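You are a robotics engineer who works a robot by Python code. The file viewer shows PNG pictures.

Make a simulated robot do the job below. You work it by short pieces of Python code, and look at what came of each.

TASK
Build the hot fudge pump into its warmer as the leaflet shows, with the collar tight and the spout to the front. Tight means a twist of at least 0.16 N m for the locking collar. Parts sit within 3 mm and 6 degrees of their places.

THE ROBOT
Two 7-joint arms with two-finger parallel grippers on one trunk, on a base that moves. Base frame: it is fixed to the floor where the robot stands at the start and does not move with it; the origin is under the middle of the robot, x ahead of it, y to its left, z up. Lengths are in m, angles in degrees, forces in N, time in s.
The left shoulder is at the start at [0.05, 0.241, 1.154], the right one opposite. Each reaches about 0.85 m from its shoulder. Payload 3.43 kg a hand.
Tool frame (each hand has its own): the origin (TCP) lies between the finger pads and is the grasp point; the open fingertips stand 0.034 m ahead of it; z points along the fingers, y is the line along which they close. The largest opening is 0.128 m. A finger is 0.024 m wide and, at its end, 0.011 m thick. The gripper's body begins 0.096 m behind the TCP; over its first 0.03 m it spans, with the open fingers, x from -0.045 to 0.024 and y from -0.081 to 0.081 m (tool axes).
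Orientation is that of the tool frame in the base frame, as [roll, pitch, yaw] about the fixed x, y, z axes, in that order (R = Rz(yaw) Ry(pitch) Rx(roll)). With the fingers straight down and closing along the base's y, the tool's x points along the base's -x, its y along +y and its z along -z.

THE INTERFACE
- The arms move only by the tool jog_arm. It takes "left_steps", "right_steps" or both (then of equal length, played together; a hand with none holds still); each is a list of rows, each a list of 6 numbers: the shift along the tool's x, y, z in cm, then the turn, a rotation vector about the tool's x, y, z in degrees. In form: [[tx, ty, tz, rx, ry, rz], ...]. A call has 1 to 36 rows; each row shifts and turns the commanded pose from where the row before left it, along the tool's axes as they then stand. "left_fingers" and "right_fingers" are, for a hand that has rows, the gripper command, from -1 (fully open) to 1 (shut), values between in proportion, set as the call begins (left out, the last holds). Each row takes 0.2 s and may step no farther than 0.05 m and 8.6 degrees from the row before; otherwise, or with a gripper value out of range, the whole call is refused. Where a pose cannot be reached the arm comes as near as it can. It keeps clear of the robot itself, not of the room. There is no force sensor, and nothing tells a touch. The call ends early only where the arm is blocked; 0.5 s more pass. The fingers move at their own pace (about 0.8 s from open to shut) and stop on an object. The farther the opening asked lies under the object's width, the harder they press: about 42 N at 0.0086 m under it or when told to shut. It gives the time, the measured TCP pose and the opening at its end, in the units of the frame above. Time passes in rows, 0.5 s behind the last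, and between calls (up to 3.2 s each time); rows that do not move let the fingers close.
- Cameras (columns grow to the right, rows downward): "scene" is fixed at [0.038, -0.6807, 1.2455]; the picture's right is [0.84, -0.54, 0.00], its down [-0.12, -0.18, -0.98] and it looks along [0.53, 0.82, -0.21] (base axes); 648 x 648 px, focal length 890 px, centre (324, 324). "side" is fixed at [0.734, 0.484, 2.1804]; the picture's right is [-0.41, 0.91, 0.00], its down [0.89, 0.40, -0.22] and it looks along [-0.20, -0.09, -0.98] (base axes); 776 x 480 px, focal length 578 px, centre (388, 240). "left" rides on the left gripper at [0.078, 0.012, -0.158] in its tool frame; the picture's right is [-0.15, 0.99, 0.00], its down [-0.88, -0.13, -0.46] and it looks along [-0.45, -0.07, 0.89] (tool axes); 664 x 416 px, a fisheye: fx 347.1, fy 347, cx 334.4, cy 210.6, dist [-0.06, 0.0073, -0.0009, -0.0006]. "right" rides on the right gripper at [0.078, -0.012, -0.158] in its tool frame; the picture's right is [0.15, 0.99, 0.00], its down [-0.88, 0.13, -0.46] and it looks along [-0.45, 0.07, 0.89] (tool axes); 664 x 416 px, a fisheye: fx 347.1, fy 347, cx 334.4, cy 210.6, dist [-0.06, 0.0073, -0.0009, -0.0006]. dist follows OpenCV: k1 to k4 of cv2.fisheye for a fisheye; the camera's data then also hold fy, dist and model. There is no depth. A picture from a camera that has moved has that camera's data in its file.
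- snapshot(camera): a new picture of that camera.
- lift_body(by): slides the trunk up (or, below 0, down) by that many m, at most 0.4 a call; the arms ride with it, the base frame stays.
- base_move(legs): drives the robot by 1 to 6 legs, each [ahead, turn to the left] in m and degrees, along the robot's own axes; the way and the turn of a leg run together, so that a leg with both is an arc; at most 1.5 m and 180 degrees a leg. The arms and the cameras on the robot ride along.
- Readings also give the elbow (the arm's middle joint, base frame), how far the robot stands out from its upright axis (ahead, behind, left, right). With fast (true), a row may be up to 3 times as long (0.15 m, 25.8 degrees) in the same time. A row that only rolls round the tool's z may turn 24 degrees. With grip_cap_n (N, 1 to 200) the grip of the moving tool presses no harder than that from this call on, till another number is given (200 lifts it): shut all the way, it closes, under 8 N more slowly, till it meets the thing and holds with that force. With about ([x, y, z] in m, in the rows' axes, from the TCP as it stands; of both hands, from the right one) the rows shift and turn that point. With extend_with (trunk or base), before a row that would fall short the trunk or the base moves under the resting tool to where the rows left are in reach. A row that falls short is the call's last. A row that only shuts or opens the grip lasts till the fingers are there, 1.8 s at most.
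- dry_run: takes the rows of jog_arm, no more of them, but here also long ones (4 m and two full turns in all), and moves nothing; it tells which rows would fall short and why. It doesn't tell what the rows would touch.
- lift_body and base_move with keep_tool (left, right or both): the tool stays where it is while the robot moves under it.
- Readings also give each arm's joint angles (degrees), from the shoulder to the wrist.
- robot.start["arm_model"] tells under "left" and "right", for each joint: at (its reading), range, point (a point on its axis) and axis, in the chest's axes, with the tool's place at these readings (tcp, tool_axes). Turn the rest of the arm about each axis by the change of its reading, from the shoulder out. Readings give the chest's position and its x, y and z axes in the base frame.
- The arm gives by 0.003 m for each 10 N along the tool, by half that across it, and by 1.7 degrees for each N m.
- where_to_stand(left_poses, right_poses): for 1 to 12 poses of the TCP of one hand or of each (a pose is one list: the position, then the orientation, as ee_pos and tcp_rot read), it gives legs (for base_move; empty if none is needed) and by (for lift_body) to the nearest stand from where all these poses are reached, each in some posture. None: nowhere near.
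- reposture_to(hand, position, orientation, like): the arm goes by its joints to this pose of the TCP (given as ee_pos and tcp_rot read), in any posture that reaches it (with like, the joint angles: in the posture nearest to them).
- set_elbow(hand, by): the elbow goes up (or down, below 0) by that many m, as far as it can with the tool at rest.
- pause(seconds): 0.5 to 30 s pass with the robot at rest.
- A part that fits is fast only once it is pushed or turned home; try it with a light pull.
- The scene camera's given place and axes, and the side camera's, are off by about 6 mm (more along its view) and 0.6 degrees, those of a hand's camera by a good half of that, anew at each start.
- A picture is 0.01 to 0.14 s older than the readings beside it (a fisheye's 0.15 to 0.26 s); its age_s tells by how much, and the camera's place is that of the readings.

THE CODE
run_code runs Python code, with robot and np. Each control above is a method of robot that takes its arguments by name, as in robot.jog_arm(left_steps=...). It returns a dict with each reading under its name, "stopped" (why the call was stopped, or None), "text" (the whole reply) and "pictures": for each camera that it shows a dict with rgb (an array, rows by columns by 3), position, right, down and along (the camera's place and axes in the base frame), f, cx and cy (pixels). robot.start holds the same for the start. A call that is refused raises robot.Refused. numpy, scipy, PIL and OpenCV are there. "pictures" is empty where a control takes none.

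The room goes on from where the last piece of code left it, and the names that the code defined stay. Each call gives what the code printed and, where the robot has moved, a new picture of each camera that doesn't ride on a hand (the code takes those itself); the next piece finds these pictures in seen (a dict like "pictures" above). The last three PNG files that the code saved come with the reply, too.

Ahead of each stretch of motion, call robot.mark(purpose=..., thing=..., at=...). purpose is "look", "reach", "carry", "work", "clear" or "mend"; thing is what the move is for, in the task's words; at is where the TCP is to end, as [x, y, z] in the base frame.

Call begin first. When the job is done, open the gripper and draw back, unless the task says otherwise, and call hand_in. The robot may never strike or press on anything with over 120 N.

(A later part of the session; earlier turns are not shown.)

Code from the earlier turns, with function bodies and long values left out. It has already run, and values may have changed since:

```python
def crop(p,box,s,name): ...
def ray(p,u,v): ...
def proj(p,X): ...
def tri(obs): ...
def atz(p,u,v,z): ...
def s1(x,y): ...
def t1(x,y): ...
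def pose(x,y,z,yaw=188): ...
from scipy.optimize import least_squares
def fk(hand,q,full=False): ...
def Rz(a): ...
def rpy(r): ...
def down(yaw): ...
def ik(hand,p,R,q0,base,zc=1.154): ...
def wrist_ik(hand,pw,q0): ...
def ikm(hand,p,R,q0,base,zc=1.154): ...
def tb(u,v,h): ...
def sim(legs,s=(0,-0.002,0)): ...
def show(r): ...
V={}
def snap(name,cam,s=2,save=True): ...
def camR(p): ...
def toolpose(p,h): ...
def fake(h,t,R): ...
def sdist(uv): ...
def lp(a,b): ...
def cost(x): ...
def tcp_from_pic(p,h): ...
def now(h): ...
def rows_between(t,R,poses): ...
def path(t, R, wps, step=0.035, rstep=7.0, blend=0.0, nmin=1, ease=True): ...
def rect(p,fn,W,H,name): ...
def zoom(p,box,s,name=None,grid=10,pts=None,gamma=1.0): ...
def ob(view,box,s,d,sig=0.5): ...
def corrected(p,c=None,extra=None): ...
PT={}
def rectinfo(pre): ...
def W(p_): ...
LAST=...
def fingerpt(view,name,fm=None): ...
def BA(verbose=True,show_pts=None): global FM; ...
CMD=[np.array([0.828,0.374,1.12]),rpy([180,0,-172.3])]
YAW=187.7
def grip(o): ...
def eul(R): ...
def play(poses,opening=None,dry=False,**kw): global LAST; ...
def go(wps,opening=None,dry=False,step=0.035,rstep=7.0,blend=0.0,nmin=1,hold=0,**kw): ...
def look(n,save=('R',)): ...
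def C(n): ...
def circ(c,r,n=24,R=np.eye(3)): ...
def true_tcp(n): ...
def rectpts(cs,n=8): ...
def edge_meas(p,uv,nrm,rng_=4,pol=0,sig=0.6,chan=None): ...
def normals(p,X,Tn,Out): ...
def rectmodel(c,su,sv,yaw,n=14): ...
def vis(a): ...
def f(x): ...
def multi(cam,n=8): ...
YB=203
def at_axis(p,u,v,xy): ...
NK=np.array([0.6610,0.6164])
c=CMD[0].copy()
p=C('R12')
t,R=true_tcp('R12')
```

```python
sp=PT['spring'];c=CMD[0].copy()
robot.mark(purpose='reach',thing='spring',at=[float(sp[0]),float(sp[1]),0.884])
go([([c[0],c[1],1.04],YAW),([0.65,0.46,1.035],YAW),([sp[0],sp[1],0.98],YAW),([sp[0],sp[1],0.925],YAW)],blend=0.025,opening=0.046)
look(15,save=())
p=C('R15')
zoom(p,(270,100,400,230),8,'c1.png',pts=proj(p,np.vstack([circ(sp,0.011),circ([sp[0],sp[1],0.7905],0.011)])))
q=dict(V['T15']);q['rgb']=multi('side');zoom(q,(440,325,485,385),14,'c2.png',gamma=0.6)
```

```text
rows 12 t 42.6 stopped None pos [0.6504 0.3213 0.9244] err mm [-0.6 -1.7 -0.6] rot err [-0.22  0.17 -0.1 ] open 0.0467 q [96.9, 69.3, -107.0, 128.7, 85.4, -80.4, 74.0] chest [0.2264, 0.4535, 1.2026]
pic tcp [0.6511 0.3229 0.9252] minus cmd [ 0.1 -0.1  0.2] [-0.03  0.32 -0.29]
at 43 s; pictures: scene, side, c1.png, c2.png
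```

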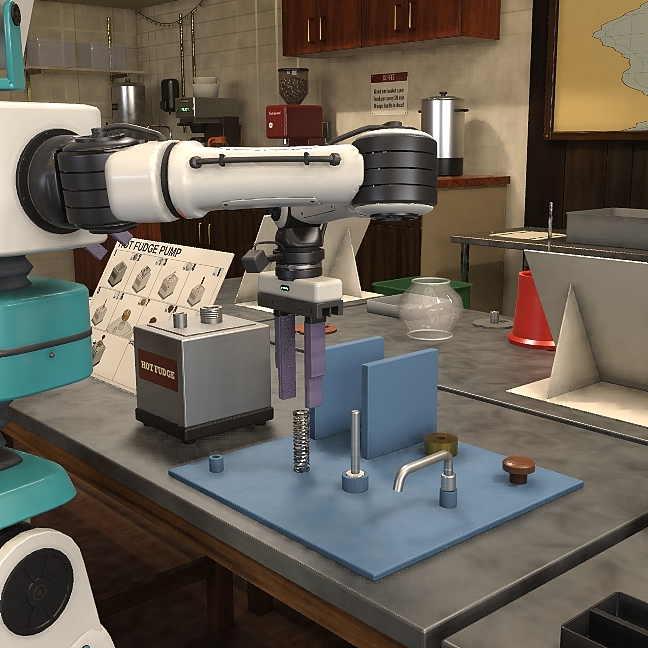

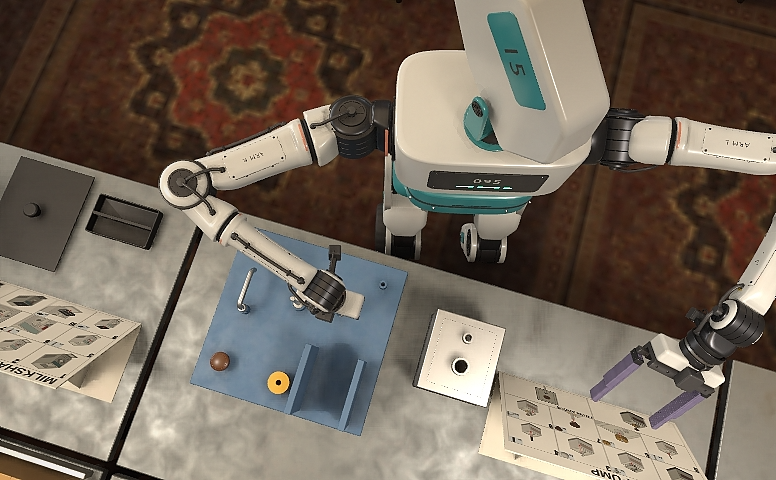

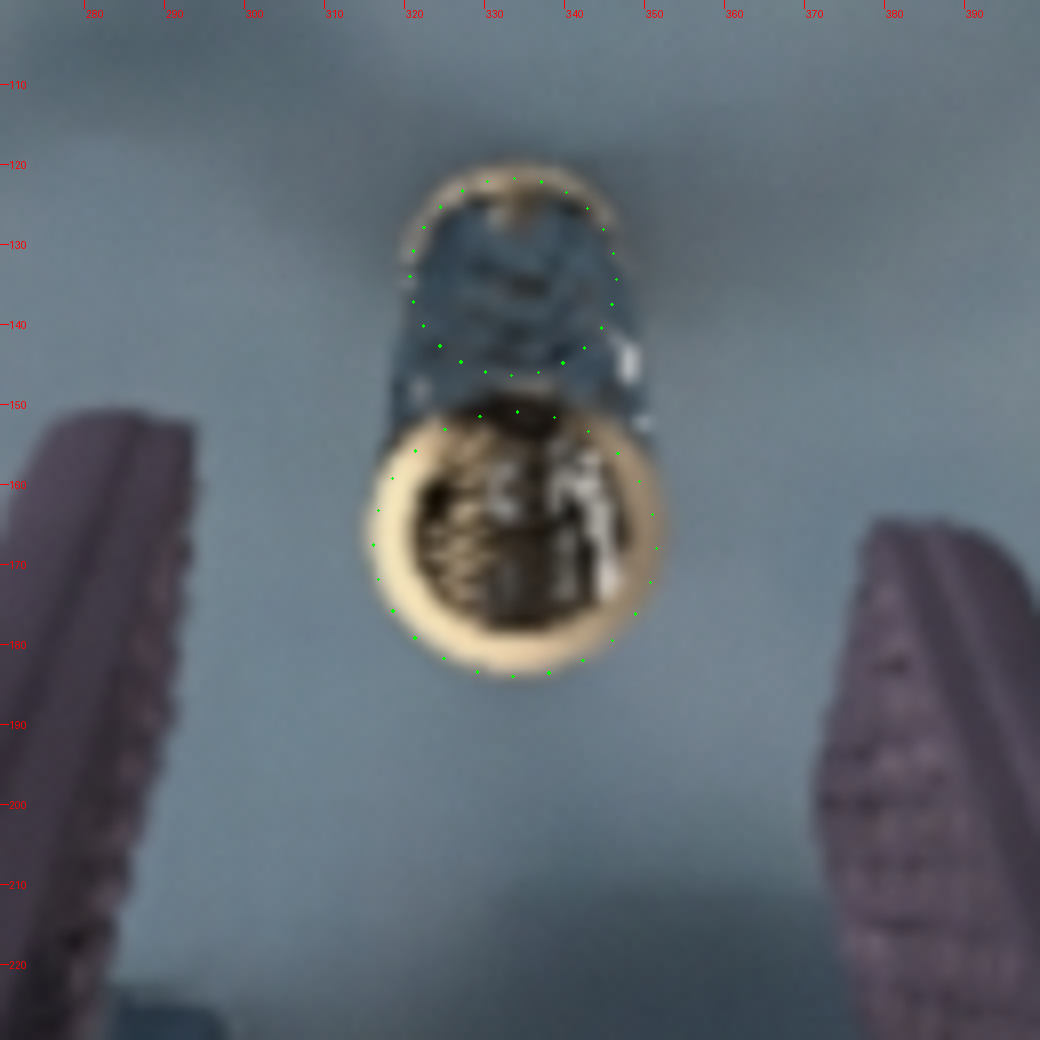

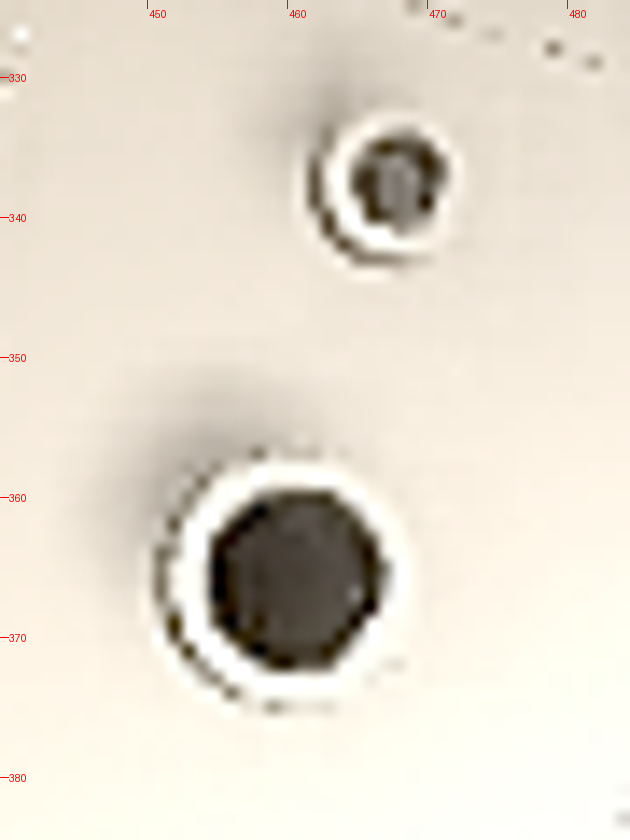

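```python
ob('R15',(270,100),8,dict(spring=(516,531)),0.5)
go([([sp[0]-0.0006,sp[1]+0.0002,0.884],YAW)],step=0.02,opening=0.038)
look(16,save=())
zoom(V['R16'],(270,120,400,240),6,'c1.png')
play([(CMD[0],CMD[1])],opening=0.0,grip_cap_n=20)
look(17,save=())
zoom(V['R17'],(270,120,400,240),6,'c2.png')
zoom(V['S17'],(260,380,350,490),8,'c3.png')
```

```text
rows 4 t 43.9 stopped None pos [0.6482 0.323  0.8829] err mm [-2.2 -0.2 -1.1] rot err [-0.32  0.16 -0.1 ] open 0.0386 q [91.2, 67.8, -109.4, 127.1, 79.3, -75.4, 75.1] chest [0.2262, 0.4535, 1.2025]
pic tcp [0.6495 0.3236 0.8833] minus cmd [-0.9  0.4 -0.7] [-0.25  0.2  -0.2 ]
rows 1 t 45.8 stopped None pos [0.6481 0.323  0.8829] err mm [-2.3 -0.2 -1.1] rot err [-0.32  0.16 -0.1 ] open 0.0223 q [91.2, 67.9, -109.4, 127.1, 79.3, -75.4, 75.1] chest [0.2262, 0.4535, 1.2025]
pic tcp [0.6494 0.3236 0.8833] minus cmd [-1.   0.3 -0.7] [-0.22  0.21 -0.18]
at 46 s; pictures: scene, side, c1.png, c2.png, c3.png
```

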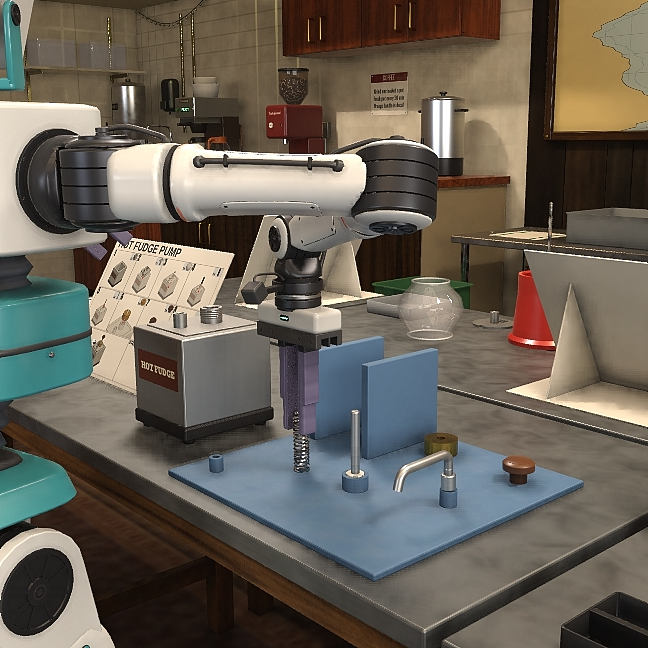

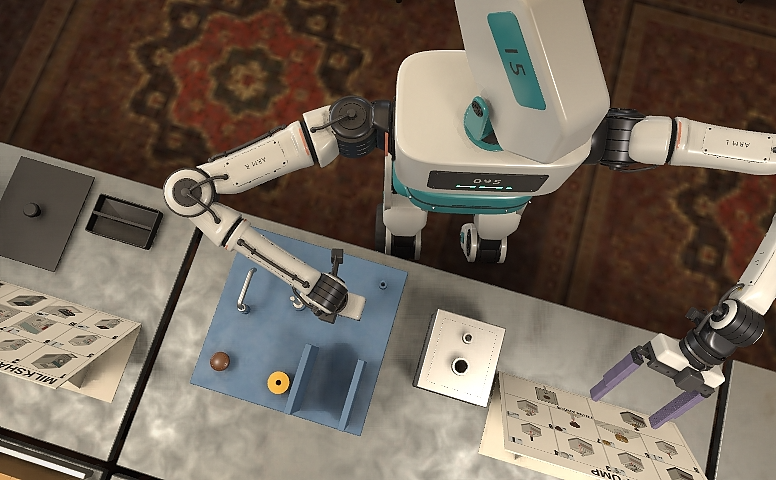

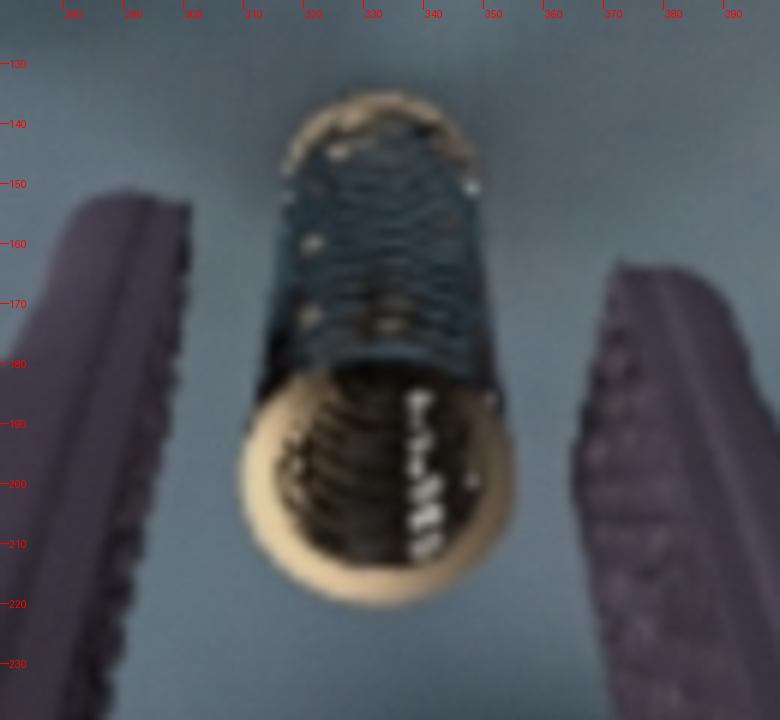

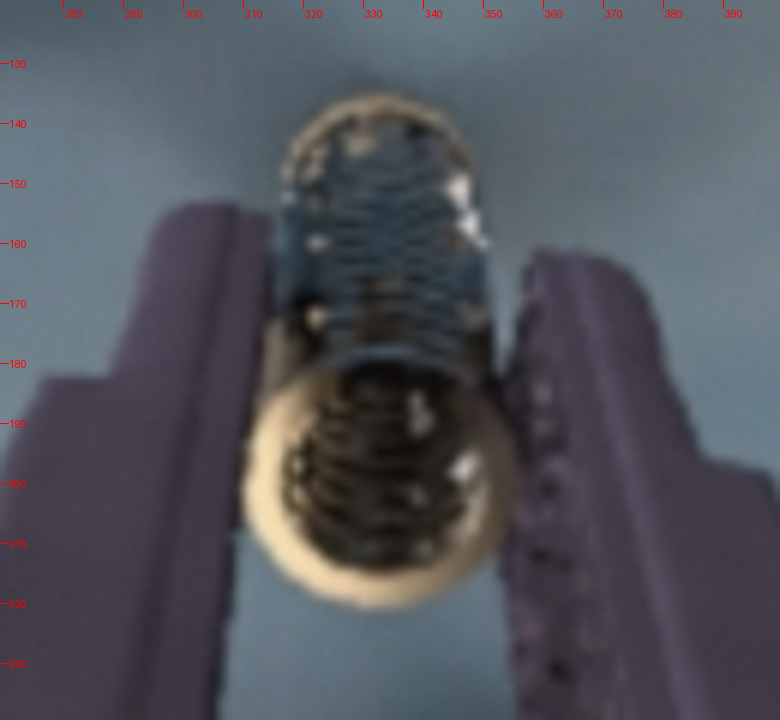

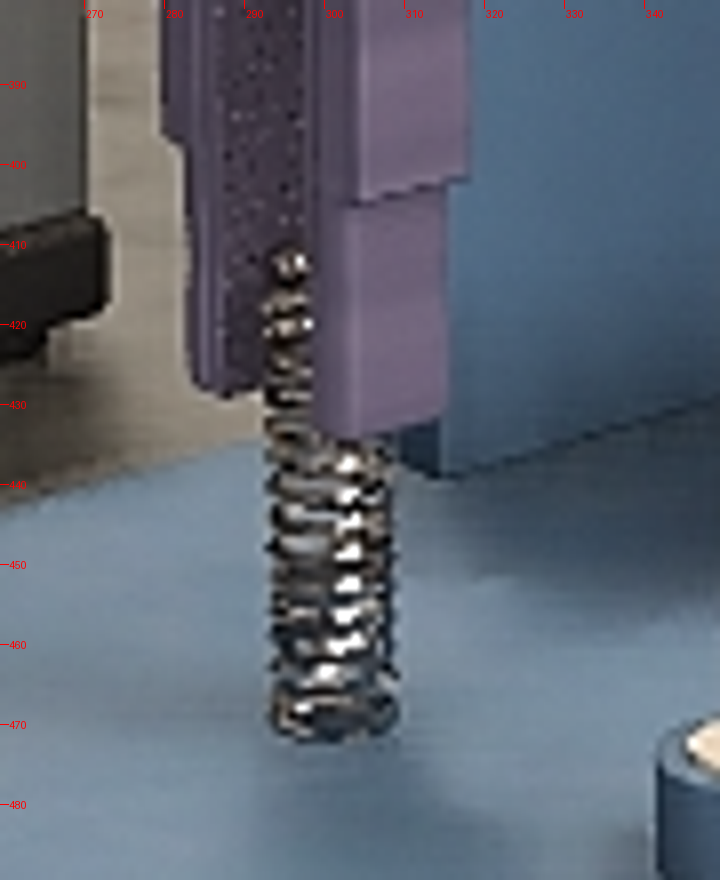

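```python
ob('R16',(270,120),6,dict(spring=(377,481)),0.5)
def toolcam():
    p=fake('right',np.zeros(3),np.eye(3));p['cam']='right';return corrected(p)
TC=toolcam()
print('top in hand',atz(TC,270+382/6-.5,120+483/6-.5,0.0076),'bottom',atz(TC,332.8,150.3,0.0926))
c=CMD[0].copy()
robot.mark(purpose='carry',thing='spring',at=[0.661,0.6164,1.017])
go([([c[0],c[1],1.0],YAW),([0.654,0.45,1.10],YAW),([NK[0],NK[1],1.10],YAW),([NK[0],NK[1],1.078],YAW)],blend=0.025)
look(18,save=())
p=C('R18')
zoom(p,(290,30,390,230),7,'c1.png',pts=proj(p,np.vstack([circ([*NK,0.978],0.018),circ([*NK,0.953],0.018),circ(PT['outlet2'],0.007)])))
zoom(V['S18'],(165,235,255,335),10,'c2.png')
zoom(V['L18'],(30,60,130,190),9,'c3.png')
```

```text
top in hand [-0.0023  0.      0.0076] bottom [-0.0022 -0.0003  0.0926]
rows 15 t 49.3 stopped None pos [0.6615 0.6159 1.0773] err mm [ 0.5 -0.5 -0.7] rot err [ 0.01 -0.1  -0.1 ] open 0.0223 q [108.6, 12.1, -94.8, 82.2, 108.0, -91.6, 84.1] chest [0.2256, 0.454, 1.2012]
pic tcp [0.6616 0.6167 1.0782] minus cmd [0.6 0.3 0.2] [-0.01 -0.1  -0.08]
at 49 s; pictures: scene, side, c1.png, c2.png, c3.png
```

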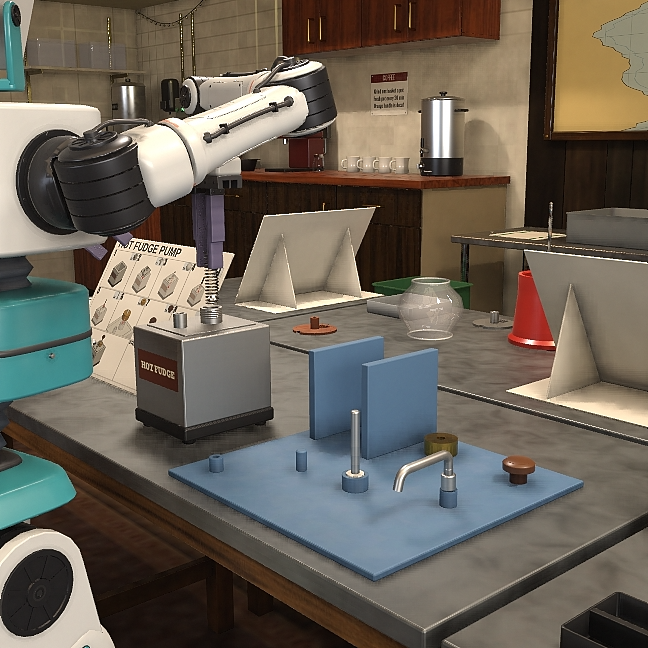

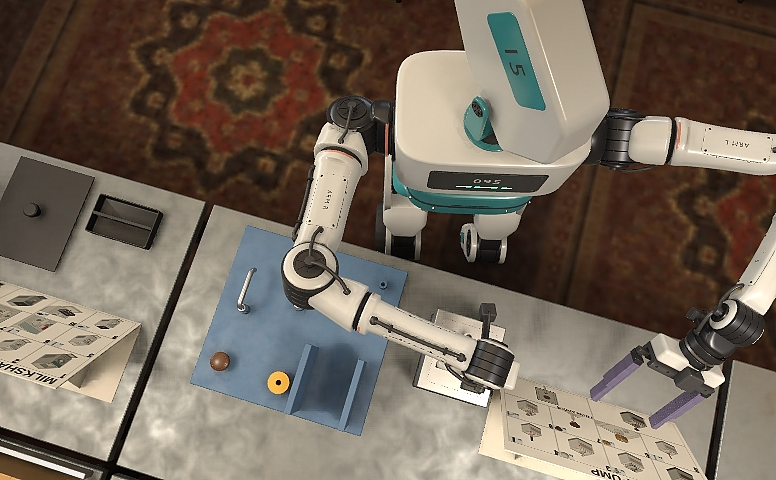

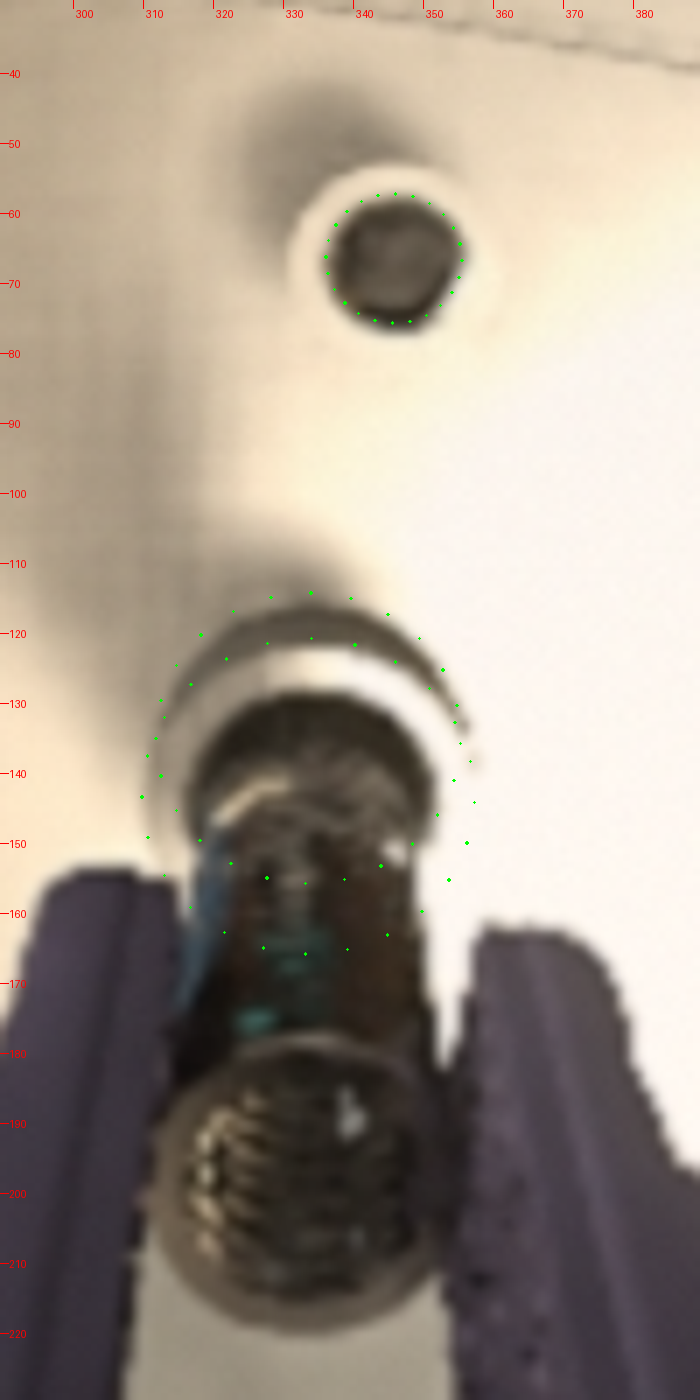

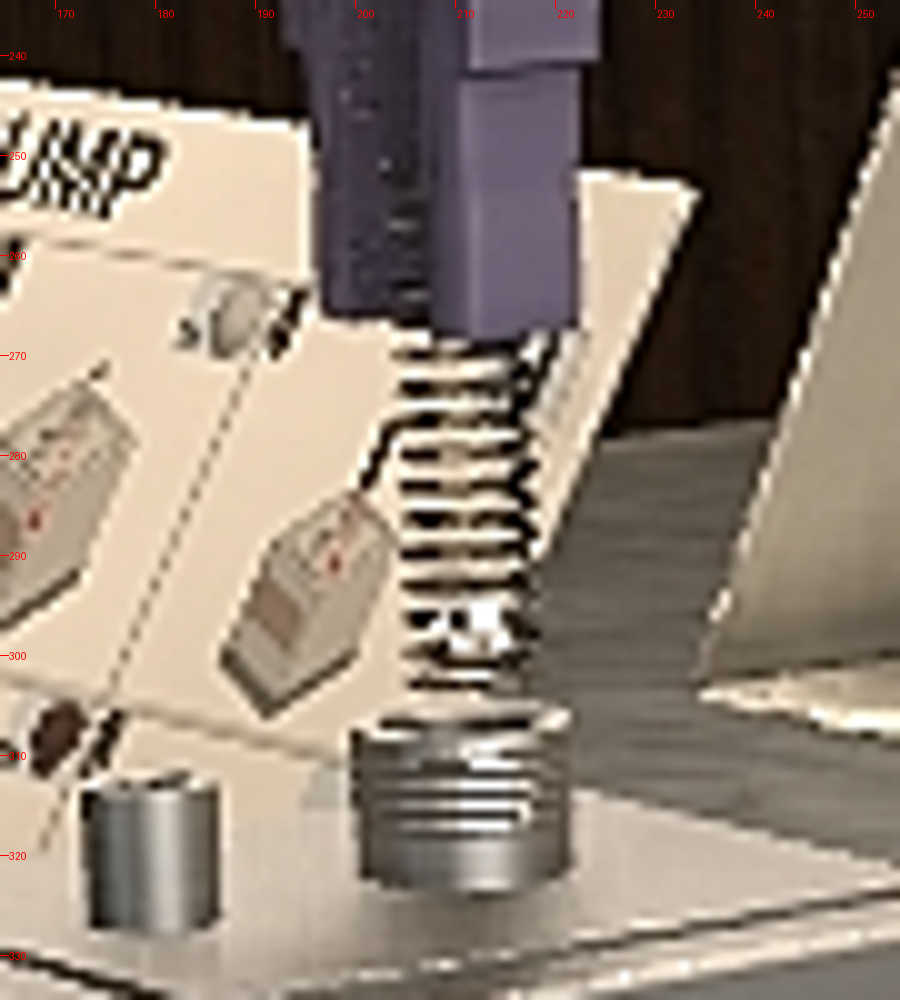

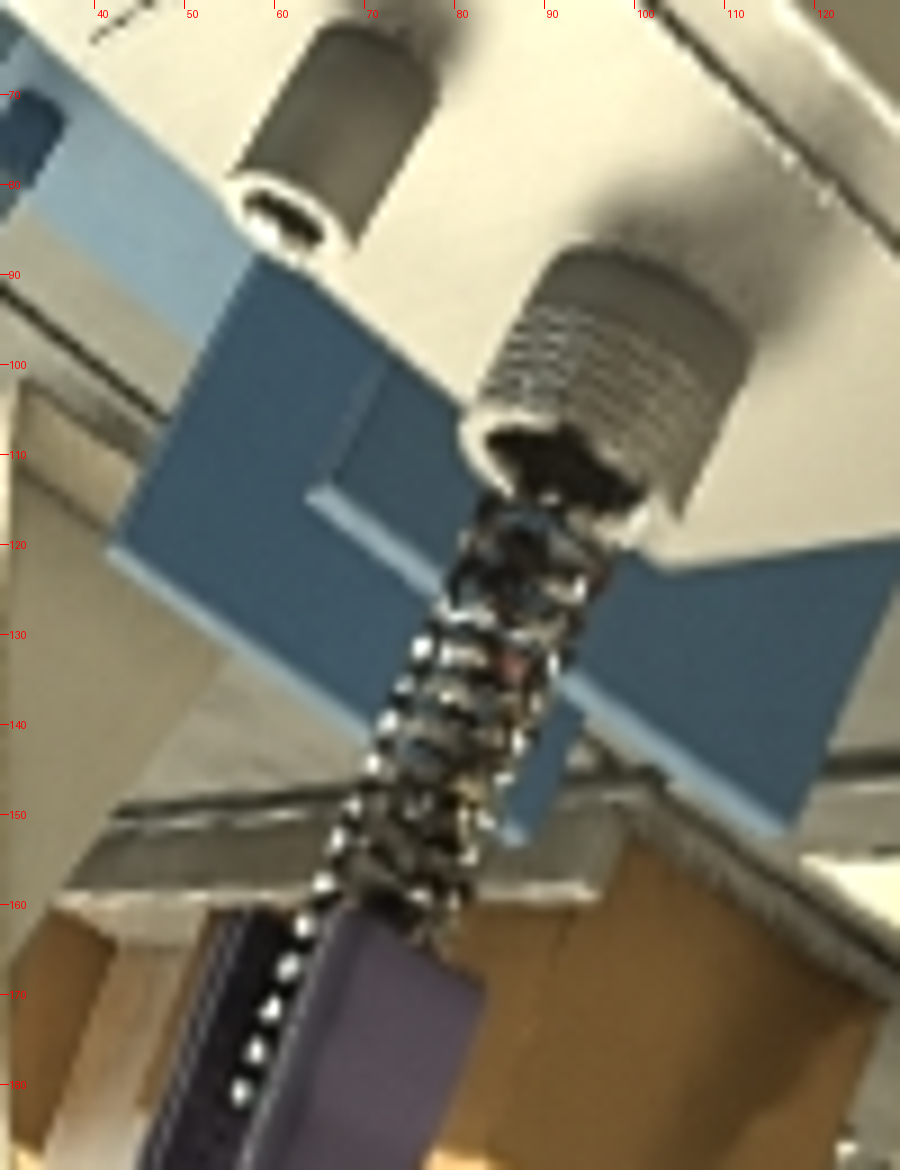

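```python
def fitcirc(p,c,r,a0=0,a1=360,n=40,pol=0,rng_=3,freer=False,R=np.eye(3),chan=None,minst=4,it=3,verbose=True):
    # circle in the plane through c with axes R[:,0],R[:,1]; a0..a1 may be a list of arcs
    arcs=a0 if isinstance(a0,list) else [(a0,a1)]
    a=np.radians(np.concatenate([np.linspace(u,v,max(3,int(n*(v-u)/360))+1) for u,v in arcs]))
    O=np.c_[np.cos(a),np.sin(a),0*a]@R.T;Tn=np.c_[-np.sin(a),np.cos(a),0*a]@R.T;c=np.array(c,float)
    for k in range(it):
        uv,nn=normals(p,c+r*O,Tn,O);d,st=edge_meas(p,uv,nn,rng_ if k==0 else min(rng_,2),pol,chan=chan);ok=st>minst;tg=uv+nn*d[:,None]
        f=lambda x:np.r_[((proj(p,c+R[:,:2]@x[:2]+(r+x[2])*O)-tg)*nn).sum(1)[ok],0 if freer else x[2]*1e6]
        s=least_squares(f,np.zeros(3),loss='soft_l1',f_scale=0.3,x_scale=1e-3);c=c+R[:,:2]@s.x[:2];r+=s.x[2]
    if verbose: print('circle',(c*1000).round(2),'r',round(r*1000,2),'n',ok.sum(),'/',len(ok),'res',np.abs(s.fun).mean().round(2))
    return c,r
def intool(n):
    p=dict(TC);p['rgb']=V[n]['rgb'];return p
p=intool('R18');zn=1.0778-0.978
cb,_=fitcirc(p,[0,0,zn],0.013,-95,95,pol=1,freer=True)
cb,_=fitcirc(p,[0,0,zn],0.0133,-95,95,pol=1)
co,_=fitcirc(p,[0.06,0,zn+0.0015],0.007,pol=1,freer=True)
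p=intool('R14');fitcirc(p,[0,0,1.0153-0.978],0.013,pol=1,freer=True);fitcirc(p,[0.06,0,1.0153-0.9765],0.007,pol=1,freer=True)
p=intool('R17');fitcirc(p,[-0.0022,0,0.0915],0.0118,-70,70,pol=-1,freer=False,chan=[1,0,-1]);fitcirc(p,[-0.0022,0,0.0076],0.0118,90,270,pol=-1,freer=True,chan=[1,0,-1])
fitcirc(intool('R18'),[-0.0022,0,0.0076],0.0116,120,240,pol=1)
```

```text
circle [-0.07  0.3  99.8 ] r 13.45 n 22 / 22 res 0.15
circle [ 0.13  0.32 99.8 ] r 13.3 n 22 / 22 res 0.15
circle [ 60.24   0.07 101.3 ] r 7.08 n 41 / 41 res 0.31
circle [-1.99  1.1  37.3 ] r 13.81 n 39 / 41 res 0.17
circle [58.94  0.61 38.8 ] r 7.23 n 41 / 41 res 0.5
circle [-1.79 -0.18 91.5 ] r 11.8 n 16 / 16 res 0.12
circle [-2.69 -0.02  7.6 ] r 11.65 n 21 / 21 res 0.11
circle [-2.58  0.09  7.6 ] r 11.6 n 14 / 14 res 0.11
at 49 s; pictures: none, as the robot has not moved
```

```python
c=CMD[0]+CMD[1]@[0.0021,0.0005,0]
go([([c[0],c[1],1.075],YAW),([c[0],c[1],1.060],YAW)],step=0.006)
look(19,save=())
p=intool('R19');fitcirc(p,[-0.002,0,1.06-0.978],0.018,-60,60,pol=0);fitcirc(p,[0.058,0,1.06-0.9765],0.007,pol=1)
fitcirc(p,[-0.0022,0,0.0076],0.0116,120,240,pol=1)
zoom(V['R19'],(290,110,390,230),6,'c1.png')
zoom(V['S19'],(165,245,255,335),8,'c2.png')
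```

```text
rows 5 t 50.4 stopped None pos [0.6594 0.6176 1.0616] err mm [0.5 1.  1.6] rot err [-0.  -0.  -0.1] open 0.0223 q [107.0, 12.2, -95.5, 83.7, 106.7, -90.1, 85.2] chest [0.2256, 0.454, 1.2012]
pic tcp [0.6595 0.6168 1.0601] minus cmd [0.6 0.2 0.1] [-0.12  0.03 -0.1 ]
circle [-2.43  0.18 82.  ] r 18.0 n 13 / 14 res 0.22
circle [57.57 -0.27 83.5 ] r 7.0 n 41 / 41 res 0.3
circle [-2.56  0.11  7.6 ] r 11.6 n 14 / 14 res 0.2
at 50 s; pictures: scene, side, c1.png, c2.png
```

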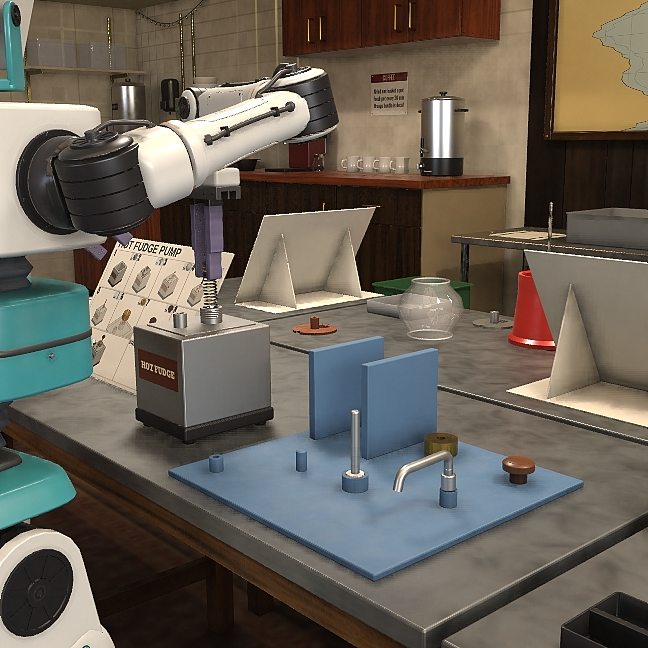

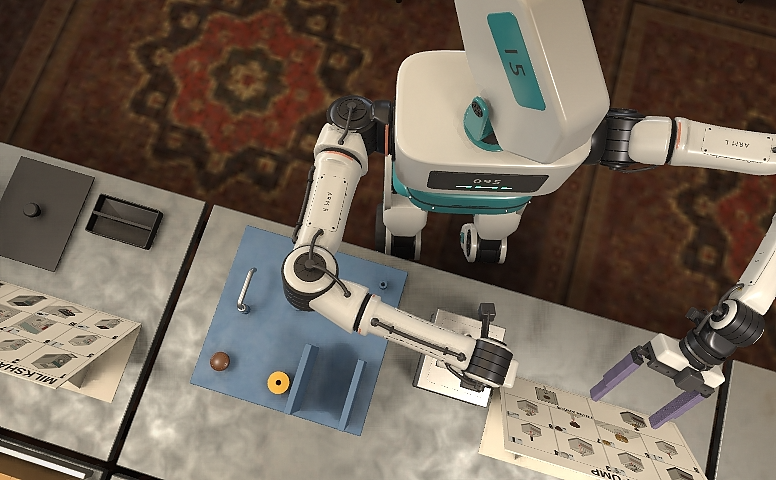

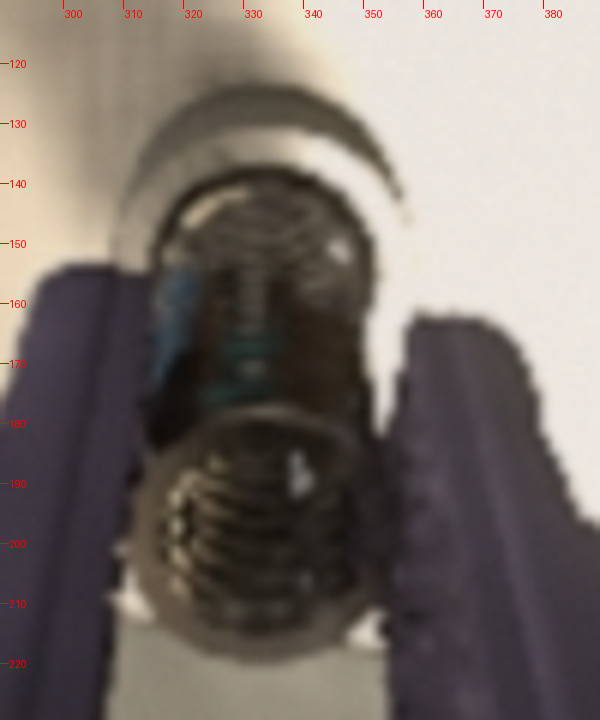

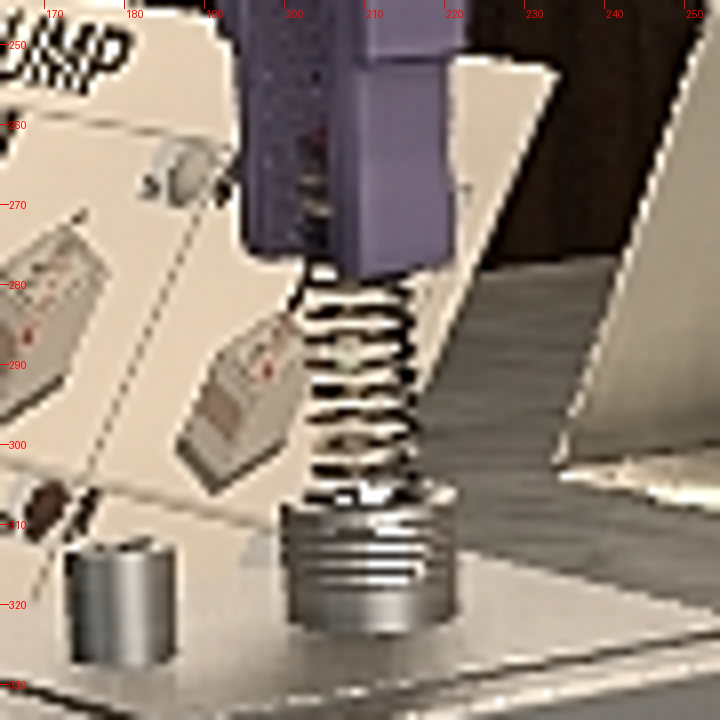

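```python
c=CMD[0].copy()
go([([c[0],c[1],1.0165],YAW)],step=0.012)
play([(CMD[0],CMD[1])],opening=0.036)
look(20,save=())
zoom(V['R20'],(270,110,400,240),6,'c1.png',gamma=0.7)
zoom(V['S20'],(165,255,255,335),8,'c2.png')
```

```text
rows 5 t 51.9 stopped None pos [0.6577 0.6168 1.0172] err mm [-1.2  0.2  0.7] rot err [ 0.03 -0.2  -0.1 ] open 0.0223 q [102.3, 12.6, -98.2, 86.2, 102.2, -85.5, 86.8] chest [0.2263, 0.4538, 1.2092]
rows 1 t 52.4 stopped None pos [0.6575 0.6168 1.0171] err mm [-1.4  0.2  0.6] rot err [ 0.03 -0.2  -0.1 ] open 0.0366 q [102.3, 12.6, -98.2, 86.2, 102.2, -85.5, 86.8] chest [0.2261, 0.4538, 1.2093]
pic tcp [0.6582 0.617  1.0148] minus cmd [-0.6  0.4 -1.7] [ 0.02 -0.16 -0.15]
at 52 s; pictures: scene, side, c1.png, c2.png
```

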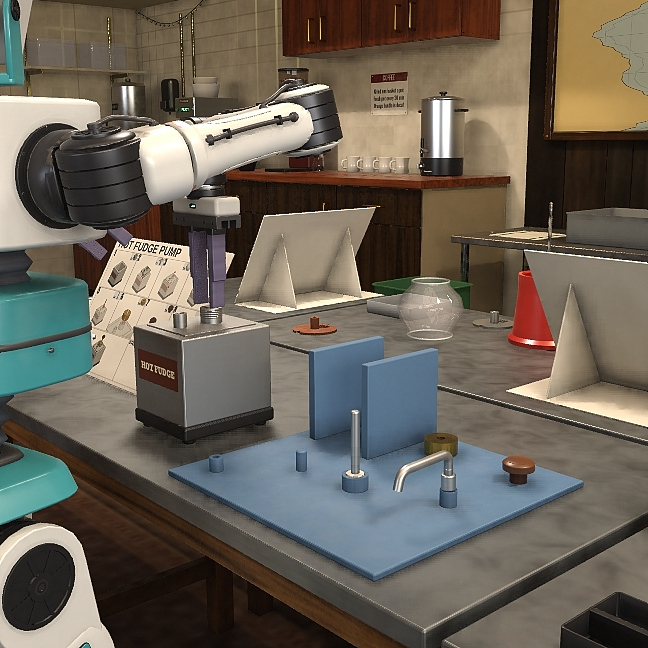

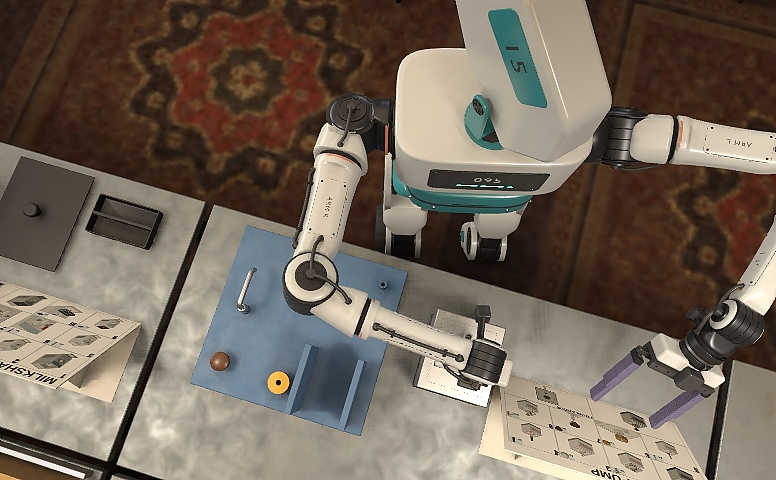

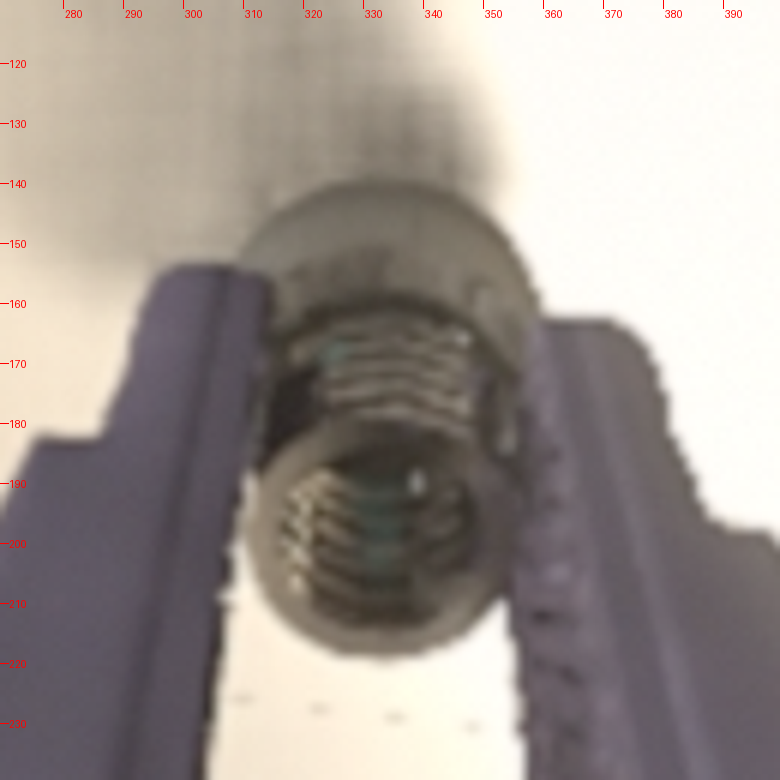

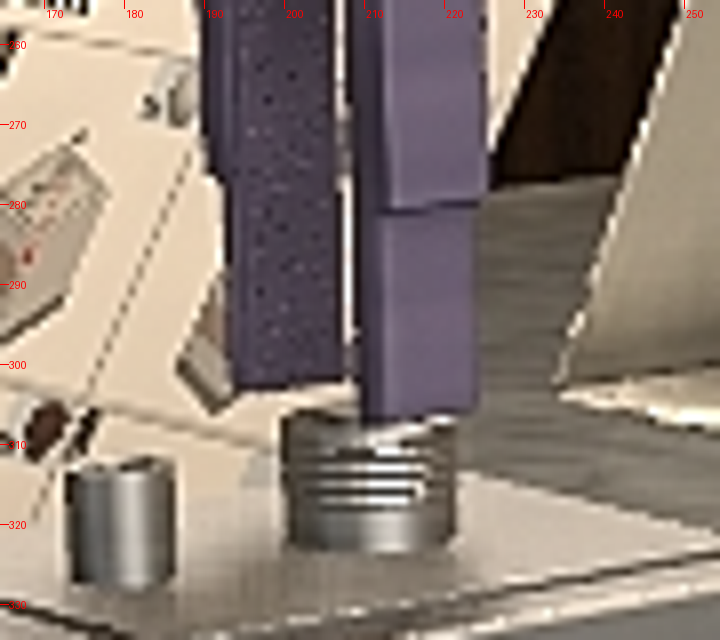

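```python
look(21,save=())
zoom(V['R21'],(270,110,400,240),5,'c2.png',gamma=0.6)
rd=PT['rod'];c=CMD[0].copy()
robot.mark(purpose='reach',thing='plunger',at=[float(rd[0]),float(rd[1]),0.907])
go([([c[0],c[1],1.04],YAW),([0.665,0.45,1.04],YAW),([rd[0],rd[1],0.995],YAW),([rd[0],rd[1],0.945],YAW)],blend=0.025,opening=0.036)
look(22,save=())
p=C('R22')
zoom(p,(270,100,400,230),8,'c1.png',pts=proj(p,np.vstack([circ(rd,0.0055),circ(PT['piston'],0.012)])))
q=dict(V['T22']);q['rgb']=multi('side');zoom(q,(440,325,485,385),12,'c3.png',gamma=0.6)
```

```text
pic tcp [0.6582 0.617  1.0148] minus cmd [-0.6  0.4 -1.7] [ 0.02 -0.16 -0.15]
rows 15 t 56.0 stopped None pos [0.6726 0.2223 0.9448] err mm [-1.7 -2.3 -0.2] rot err [ 0.01 -0.1  -0.1 ] open 0.0366 q [99.9, 88.3, -105.5, 126.3, 86.8, -85.3, 52.6] chest [0.2263, 0.454, 1.2068]
pic tcp [0.6732 0.2214 0.9445] minus cmd [-1.1 -3.2 -0.5] [ 0.02 -0.08 -0.23]
at 56 s; pictures: scene, side, c2.png, c1.png, c3.png
```

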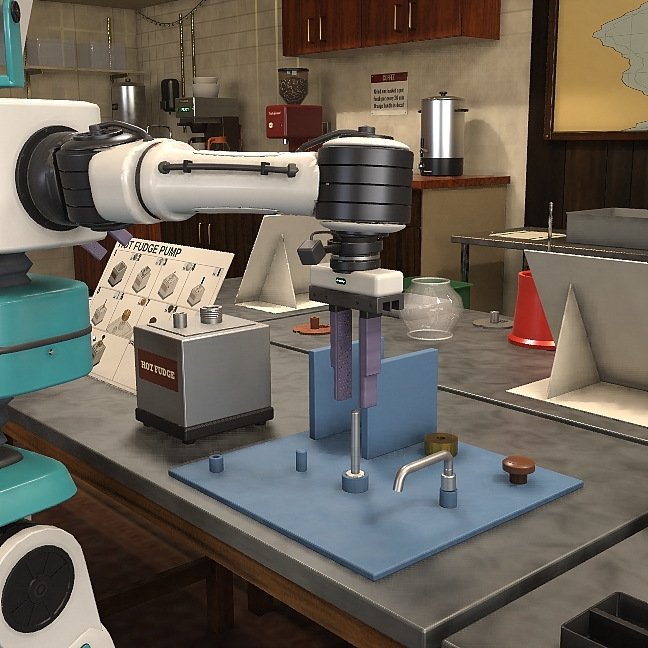

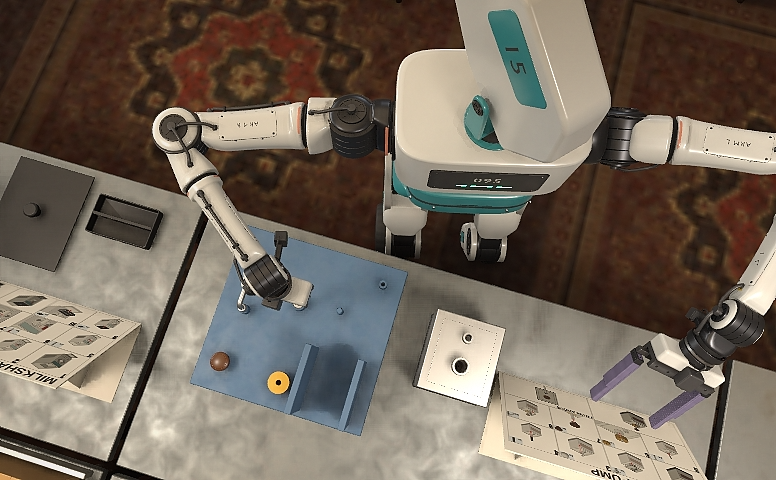

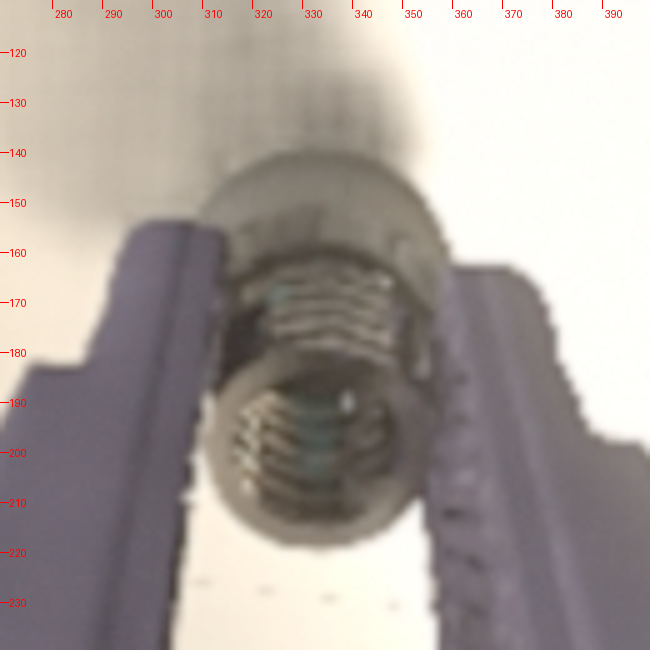

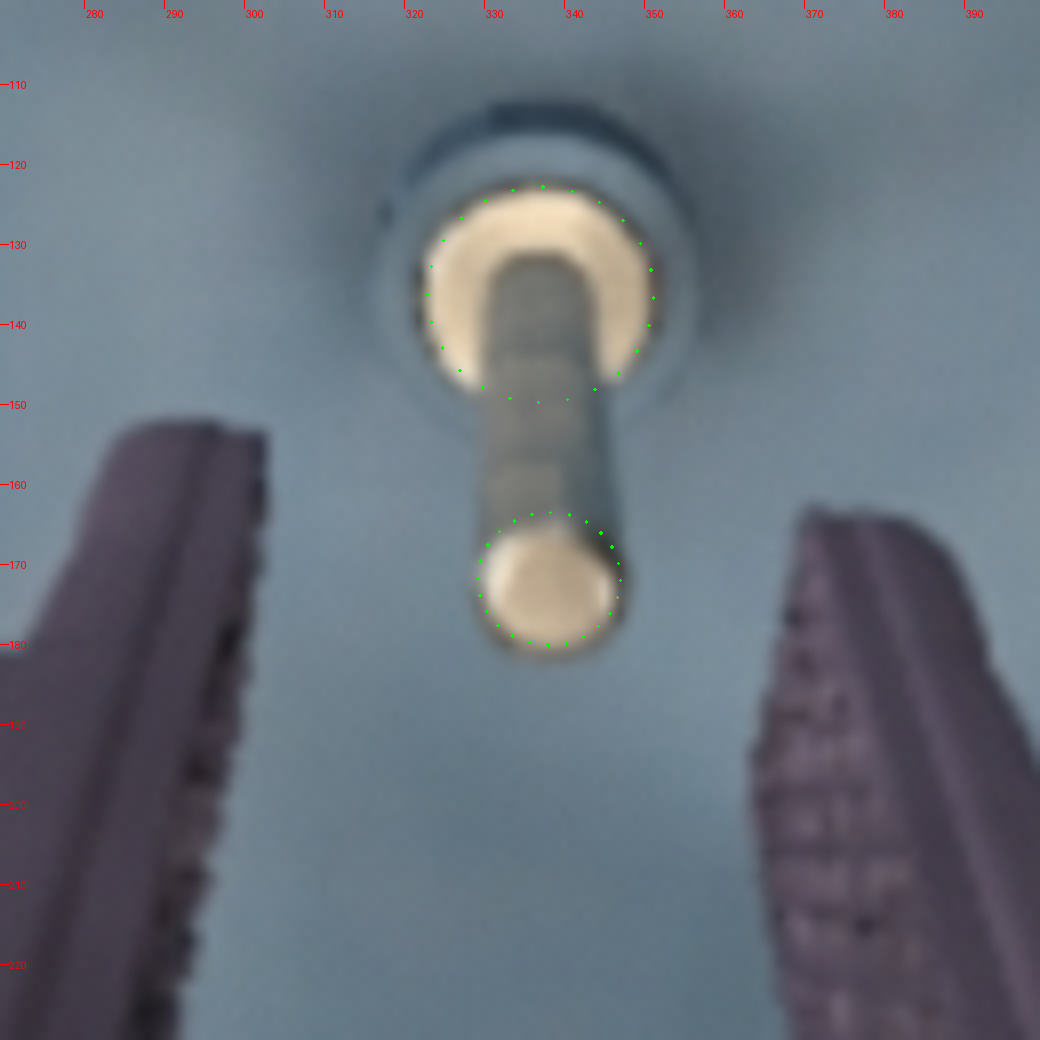

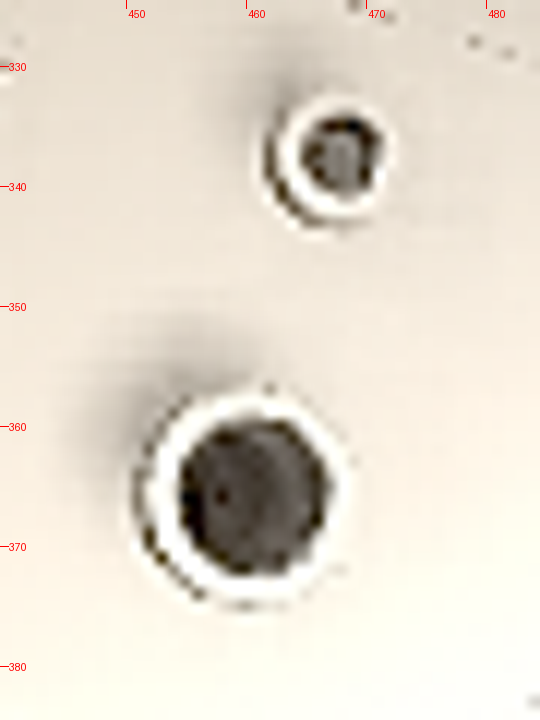

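```python
ob('R22',(270,100),8,dict(rod=(548,585),piston=(540,296)),0.5)
p=intool('R22');z0=0.9447
a,_=fitcirc(p,atz(TC,337.9,172.6,z0-0.8977),0.006,90,270,pol=0,freer=False,chan=[1,0,-1])
b_,_=fitcirc(p,atz(TC,337,136.5,z0-0.8119),0.0122,-130,130,pol=-1,freer=True)
d=CMD[1]@[(a[0]+b_[0])/2,(a[1]+b_[1])/2,0];print(d)
c=CMD[0]+d*0.8
go([([c[0],c[1],0.935],YAW),([c[0],c[1],0.907],YAW)],step=0.02,opening=0.028,hold=1)
look(23,save=())
p=intool('R23');z0=(LAST['right_ee_pos'][2]+0.907)/2
b_,_=fitcirc(p,[0,0,z0-0.8119],0.0122,-110,110,pol=-1,freer=True,rng_=4)
a,_=fitcirc(p,[0,0,z0-0.8977],0.006,90,270,pol=0,chan=[1,0,-1],rng_=4)
zoom(V['R23'],(280,120,390,230),7,'c1.png')
```

```text
circle [-1.7   3.25 47.  ] r 6.0 n 21 / 21 res 0.26
circle [ -2.22   2.93 132.8 ] r 11.83 n 29 / 29 res 0.14
[0.0015 0.0033 0.    ]
rows 4 t 57.1 stopped None pos [0.6743 0.2261 0.9063] err mm [-1.2 -1.1 -0.7] rot err [-0.22  0.17 -0.2 ] open 0.0285 q [94.8, 86.0, -108.3, 124.7, 82.5, -78.9, 53.9] chest [0.2264, 0.454, 1.2068]
pic tcp [0.6751 0.2266 0.9076] minus cmd [-0.4 -0.6  0.6] [-0.25  0.04 -0.23]
circle [ 0.23 -0.98 94.75] r 11.84 n 25 / 25 res 0.17
circle [ 1.08 -0.99  8.95] r 6.0 n 21 / 21 res 0.43
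at 57 s; pictures: scene, side, c1.png
```

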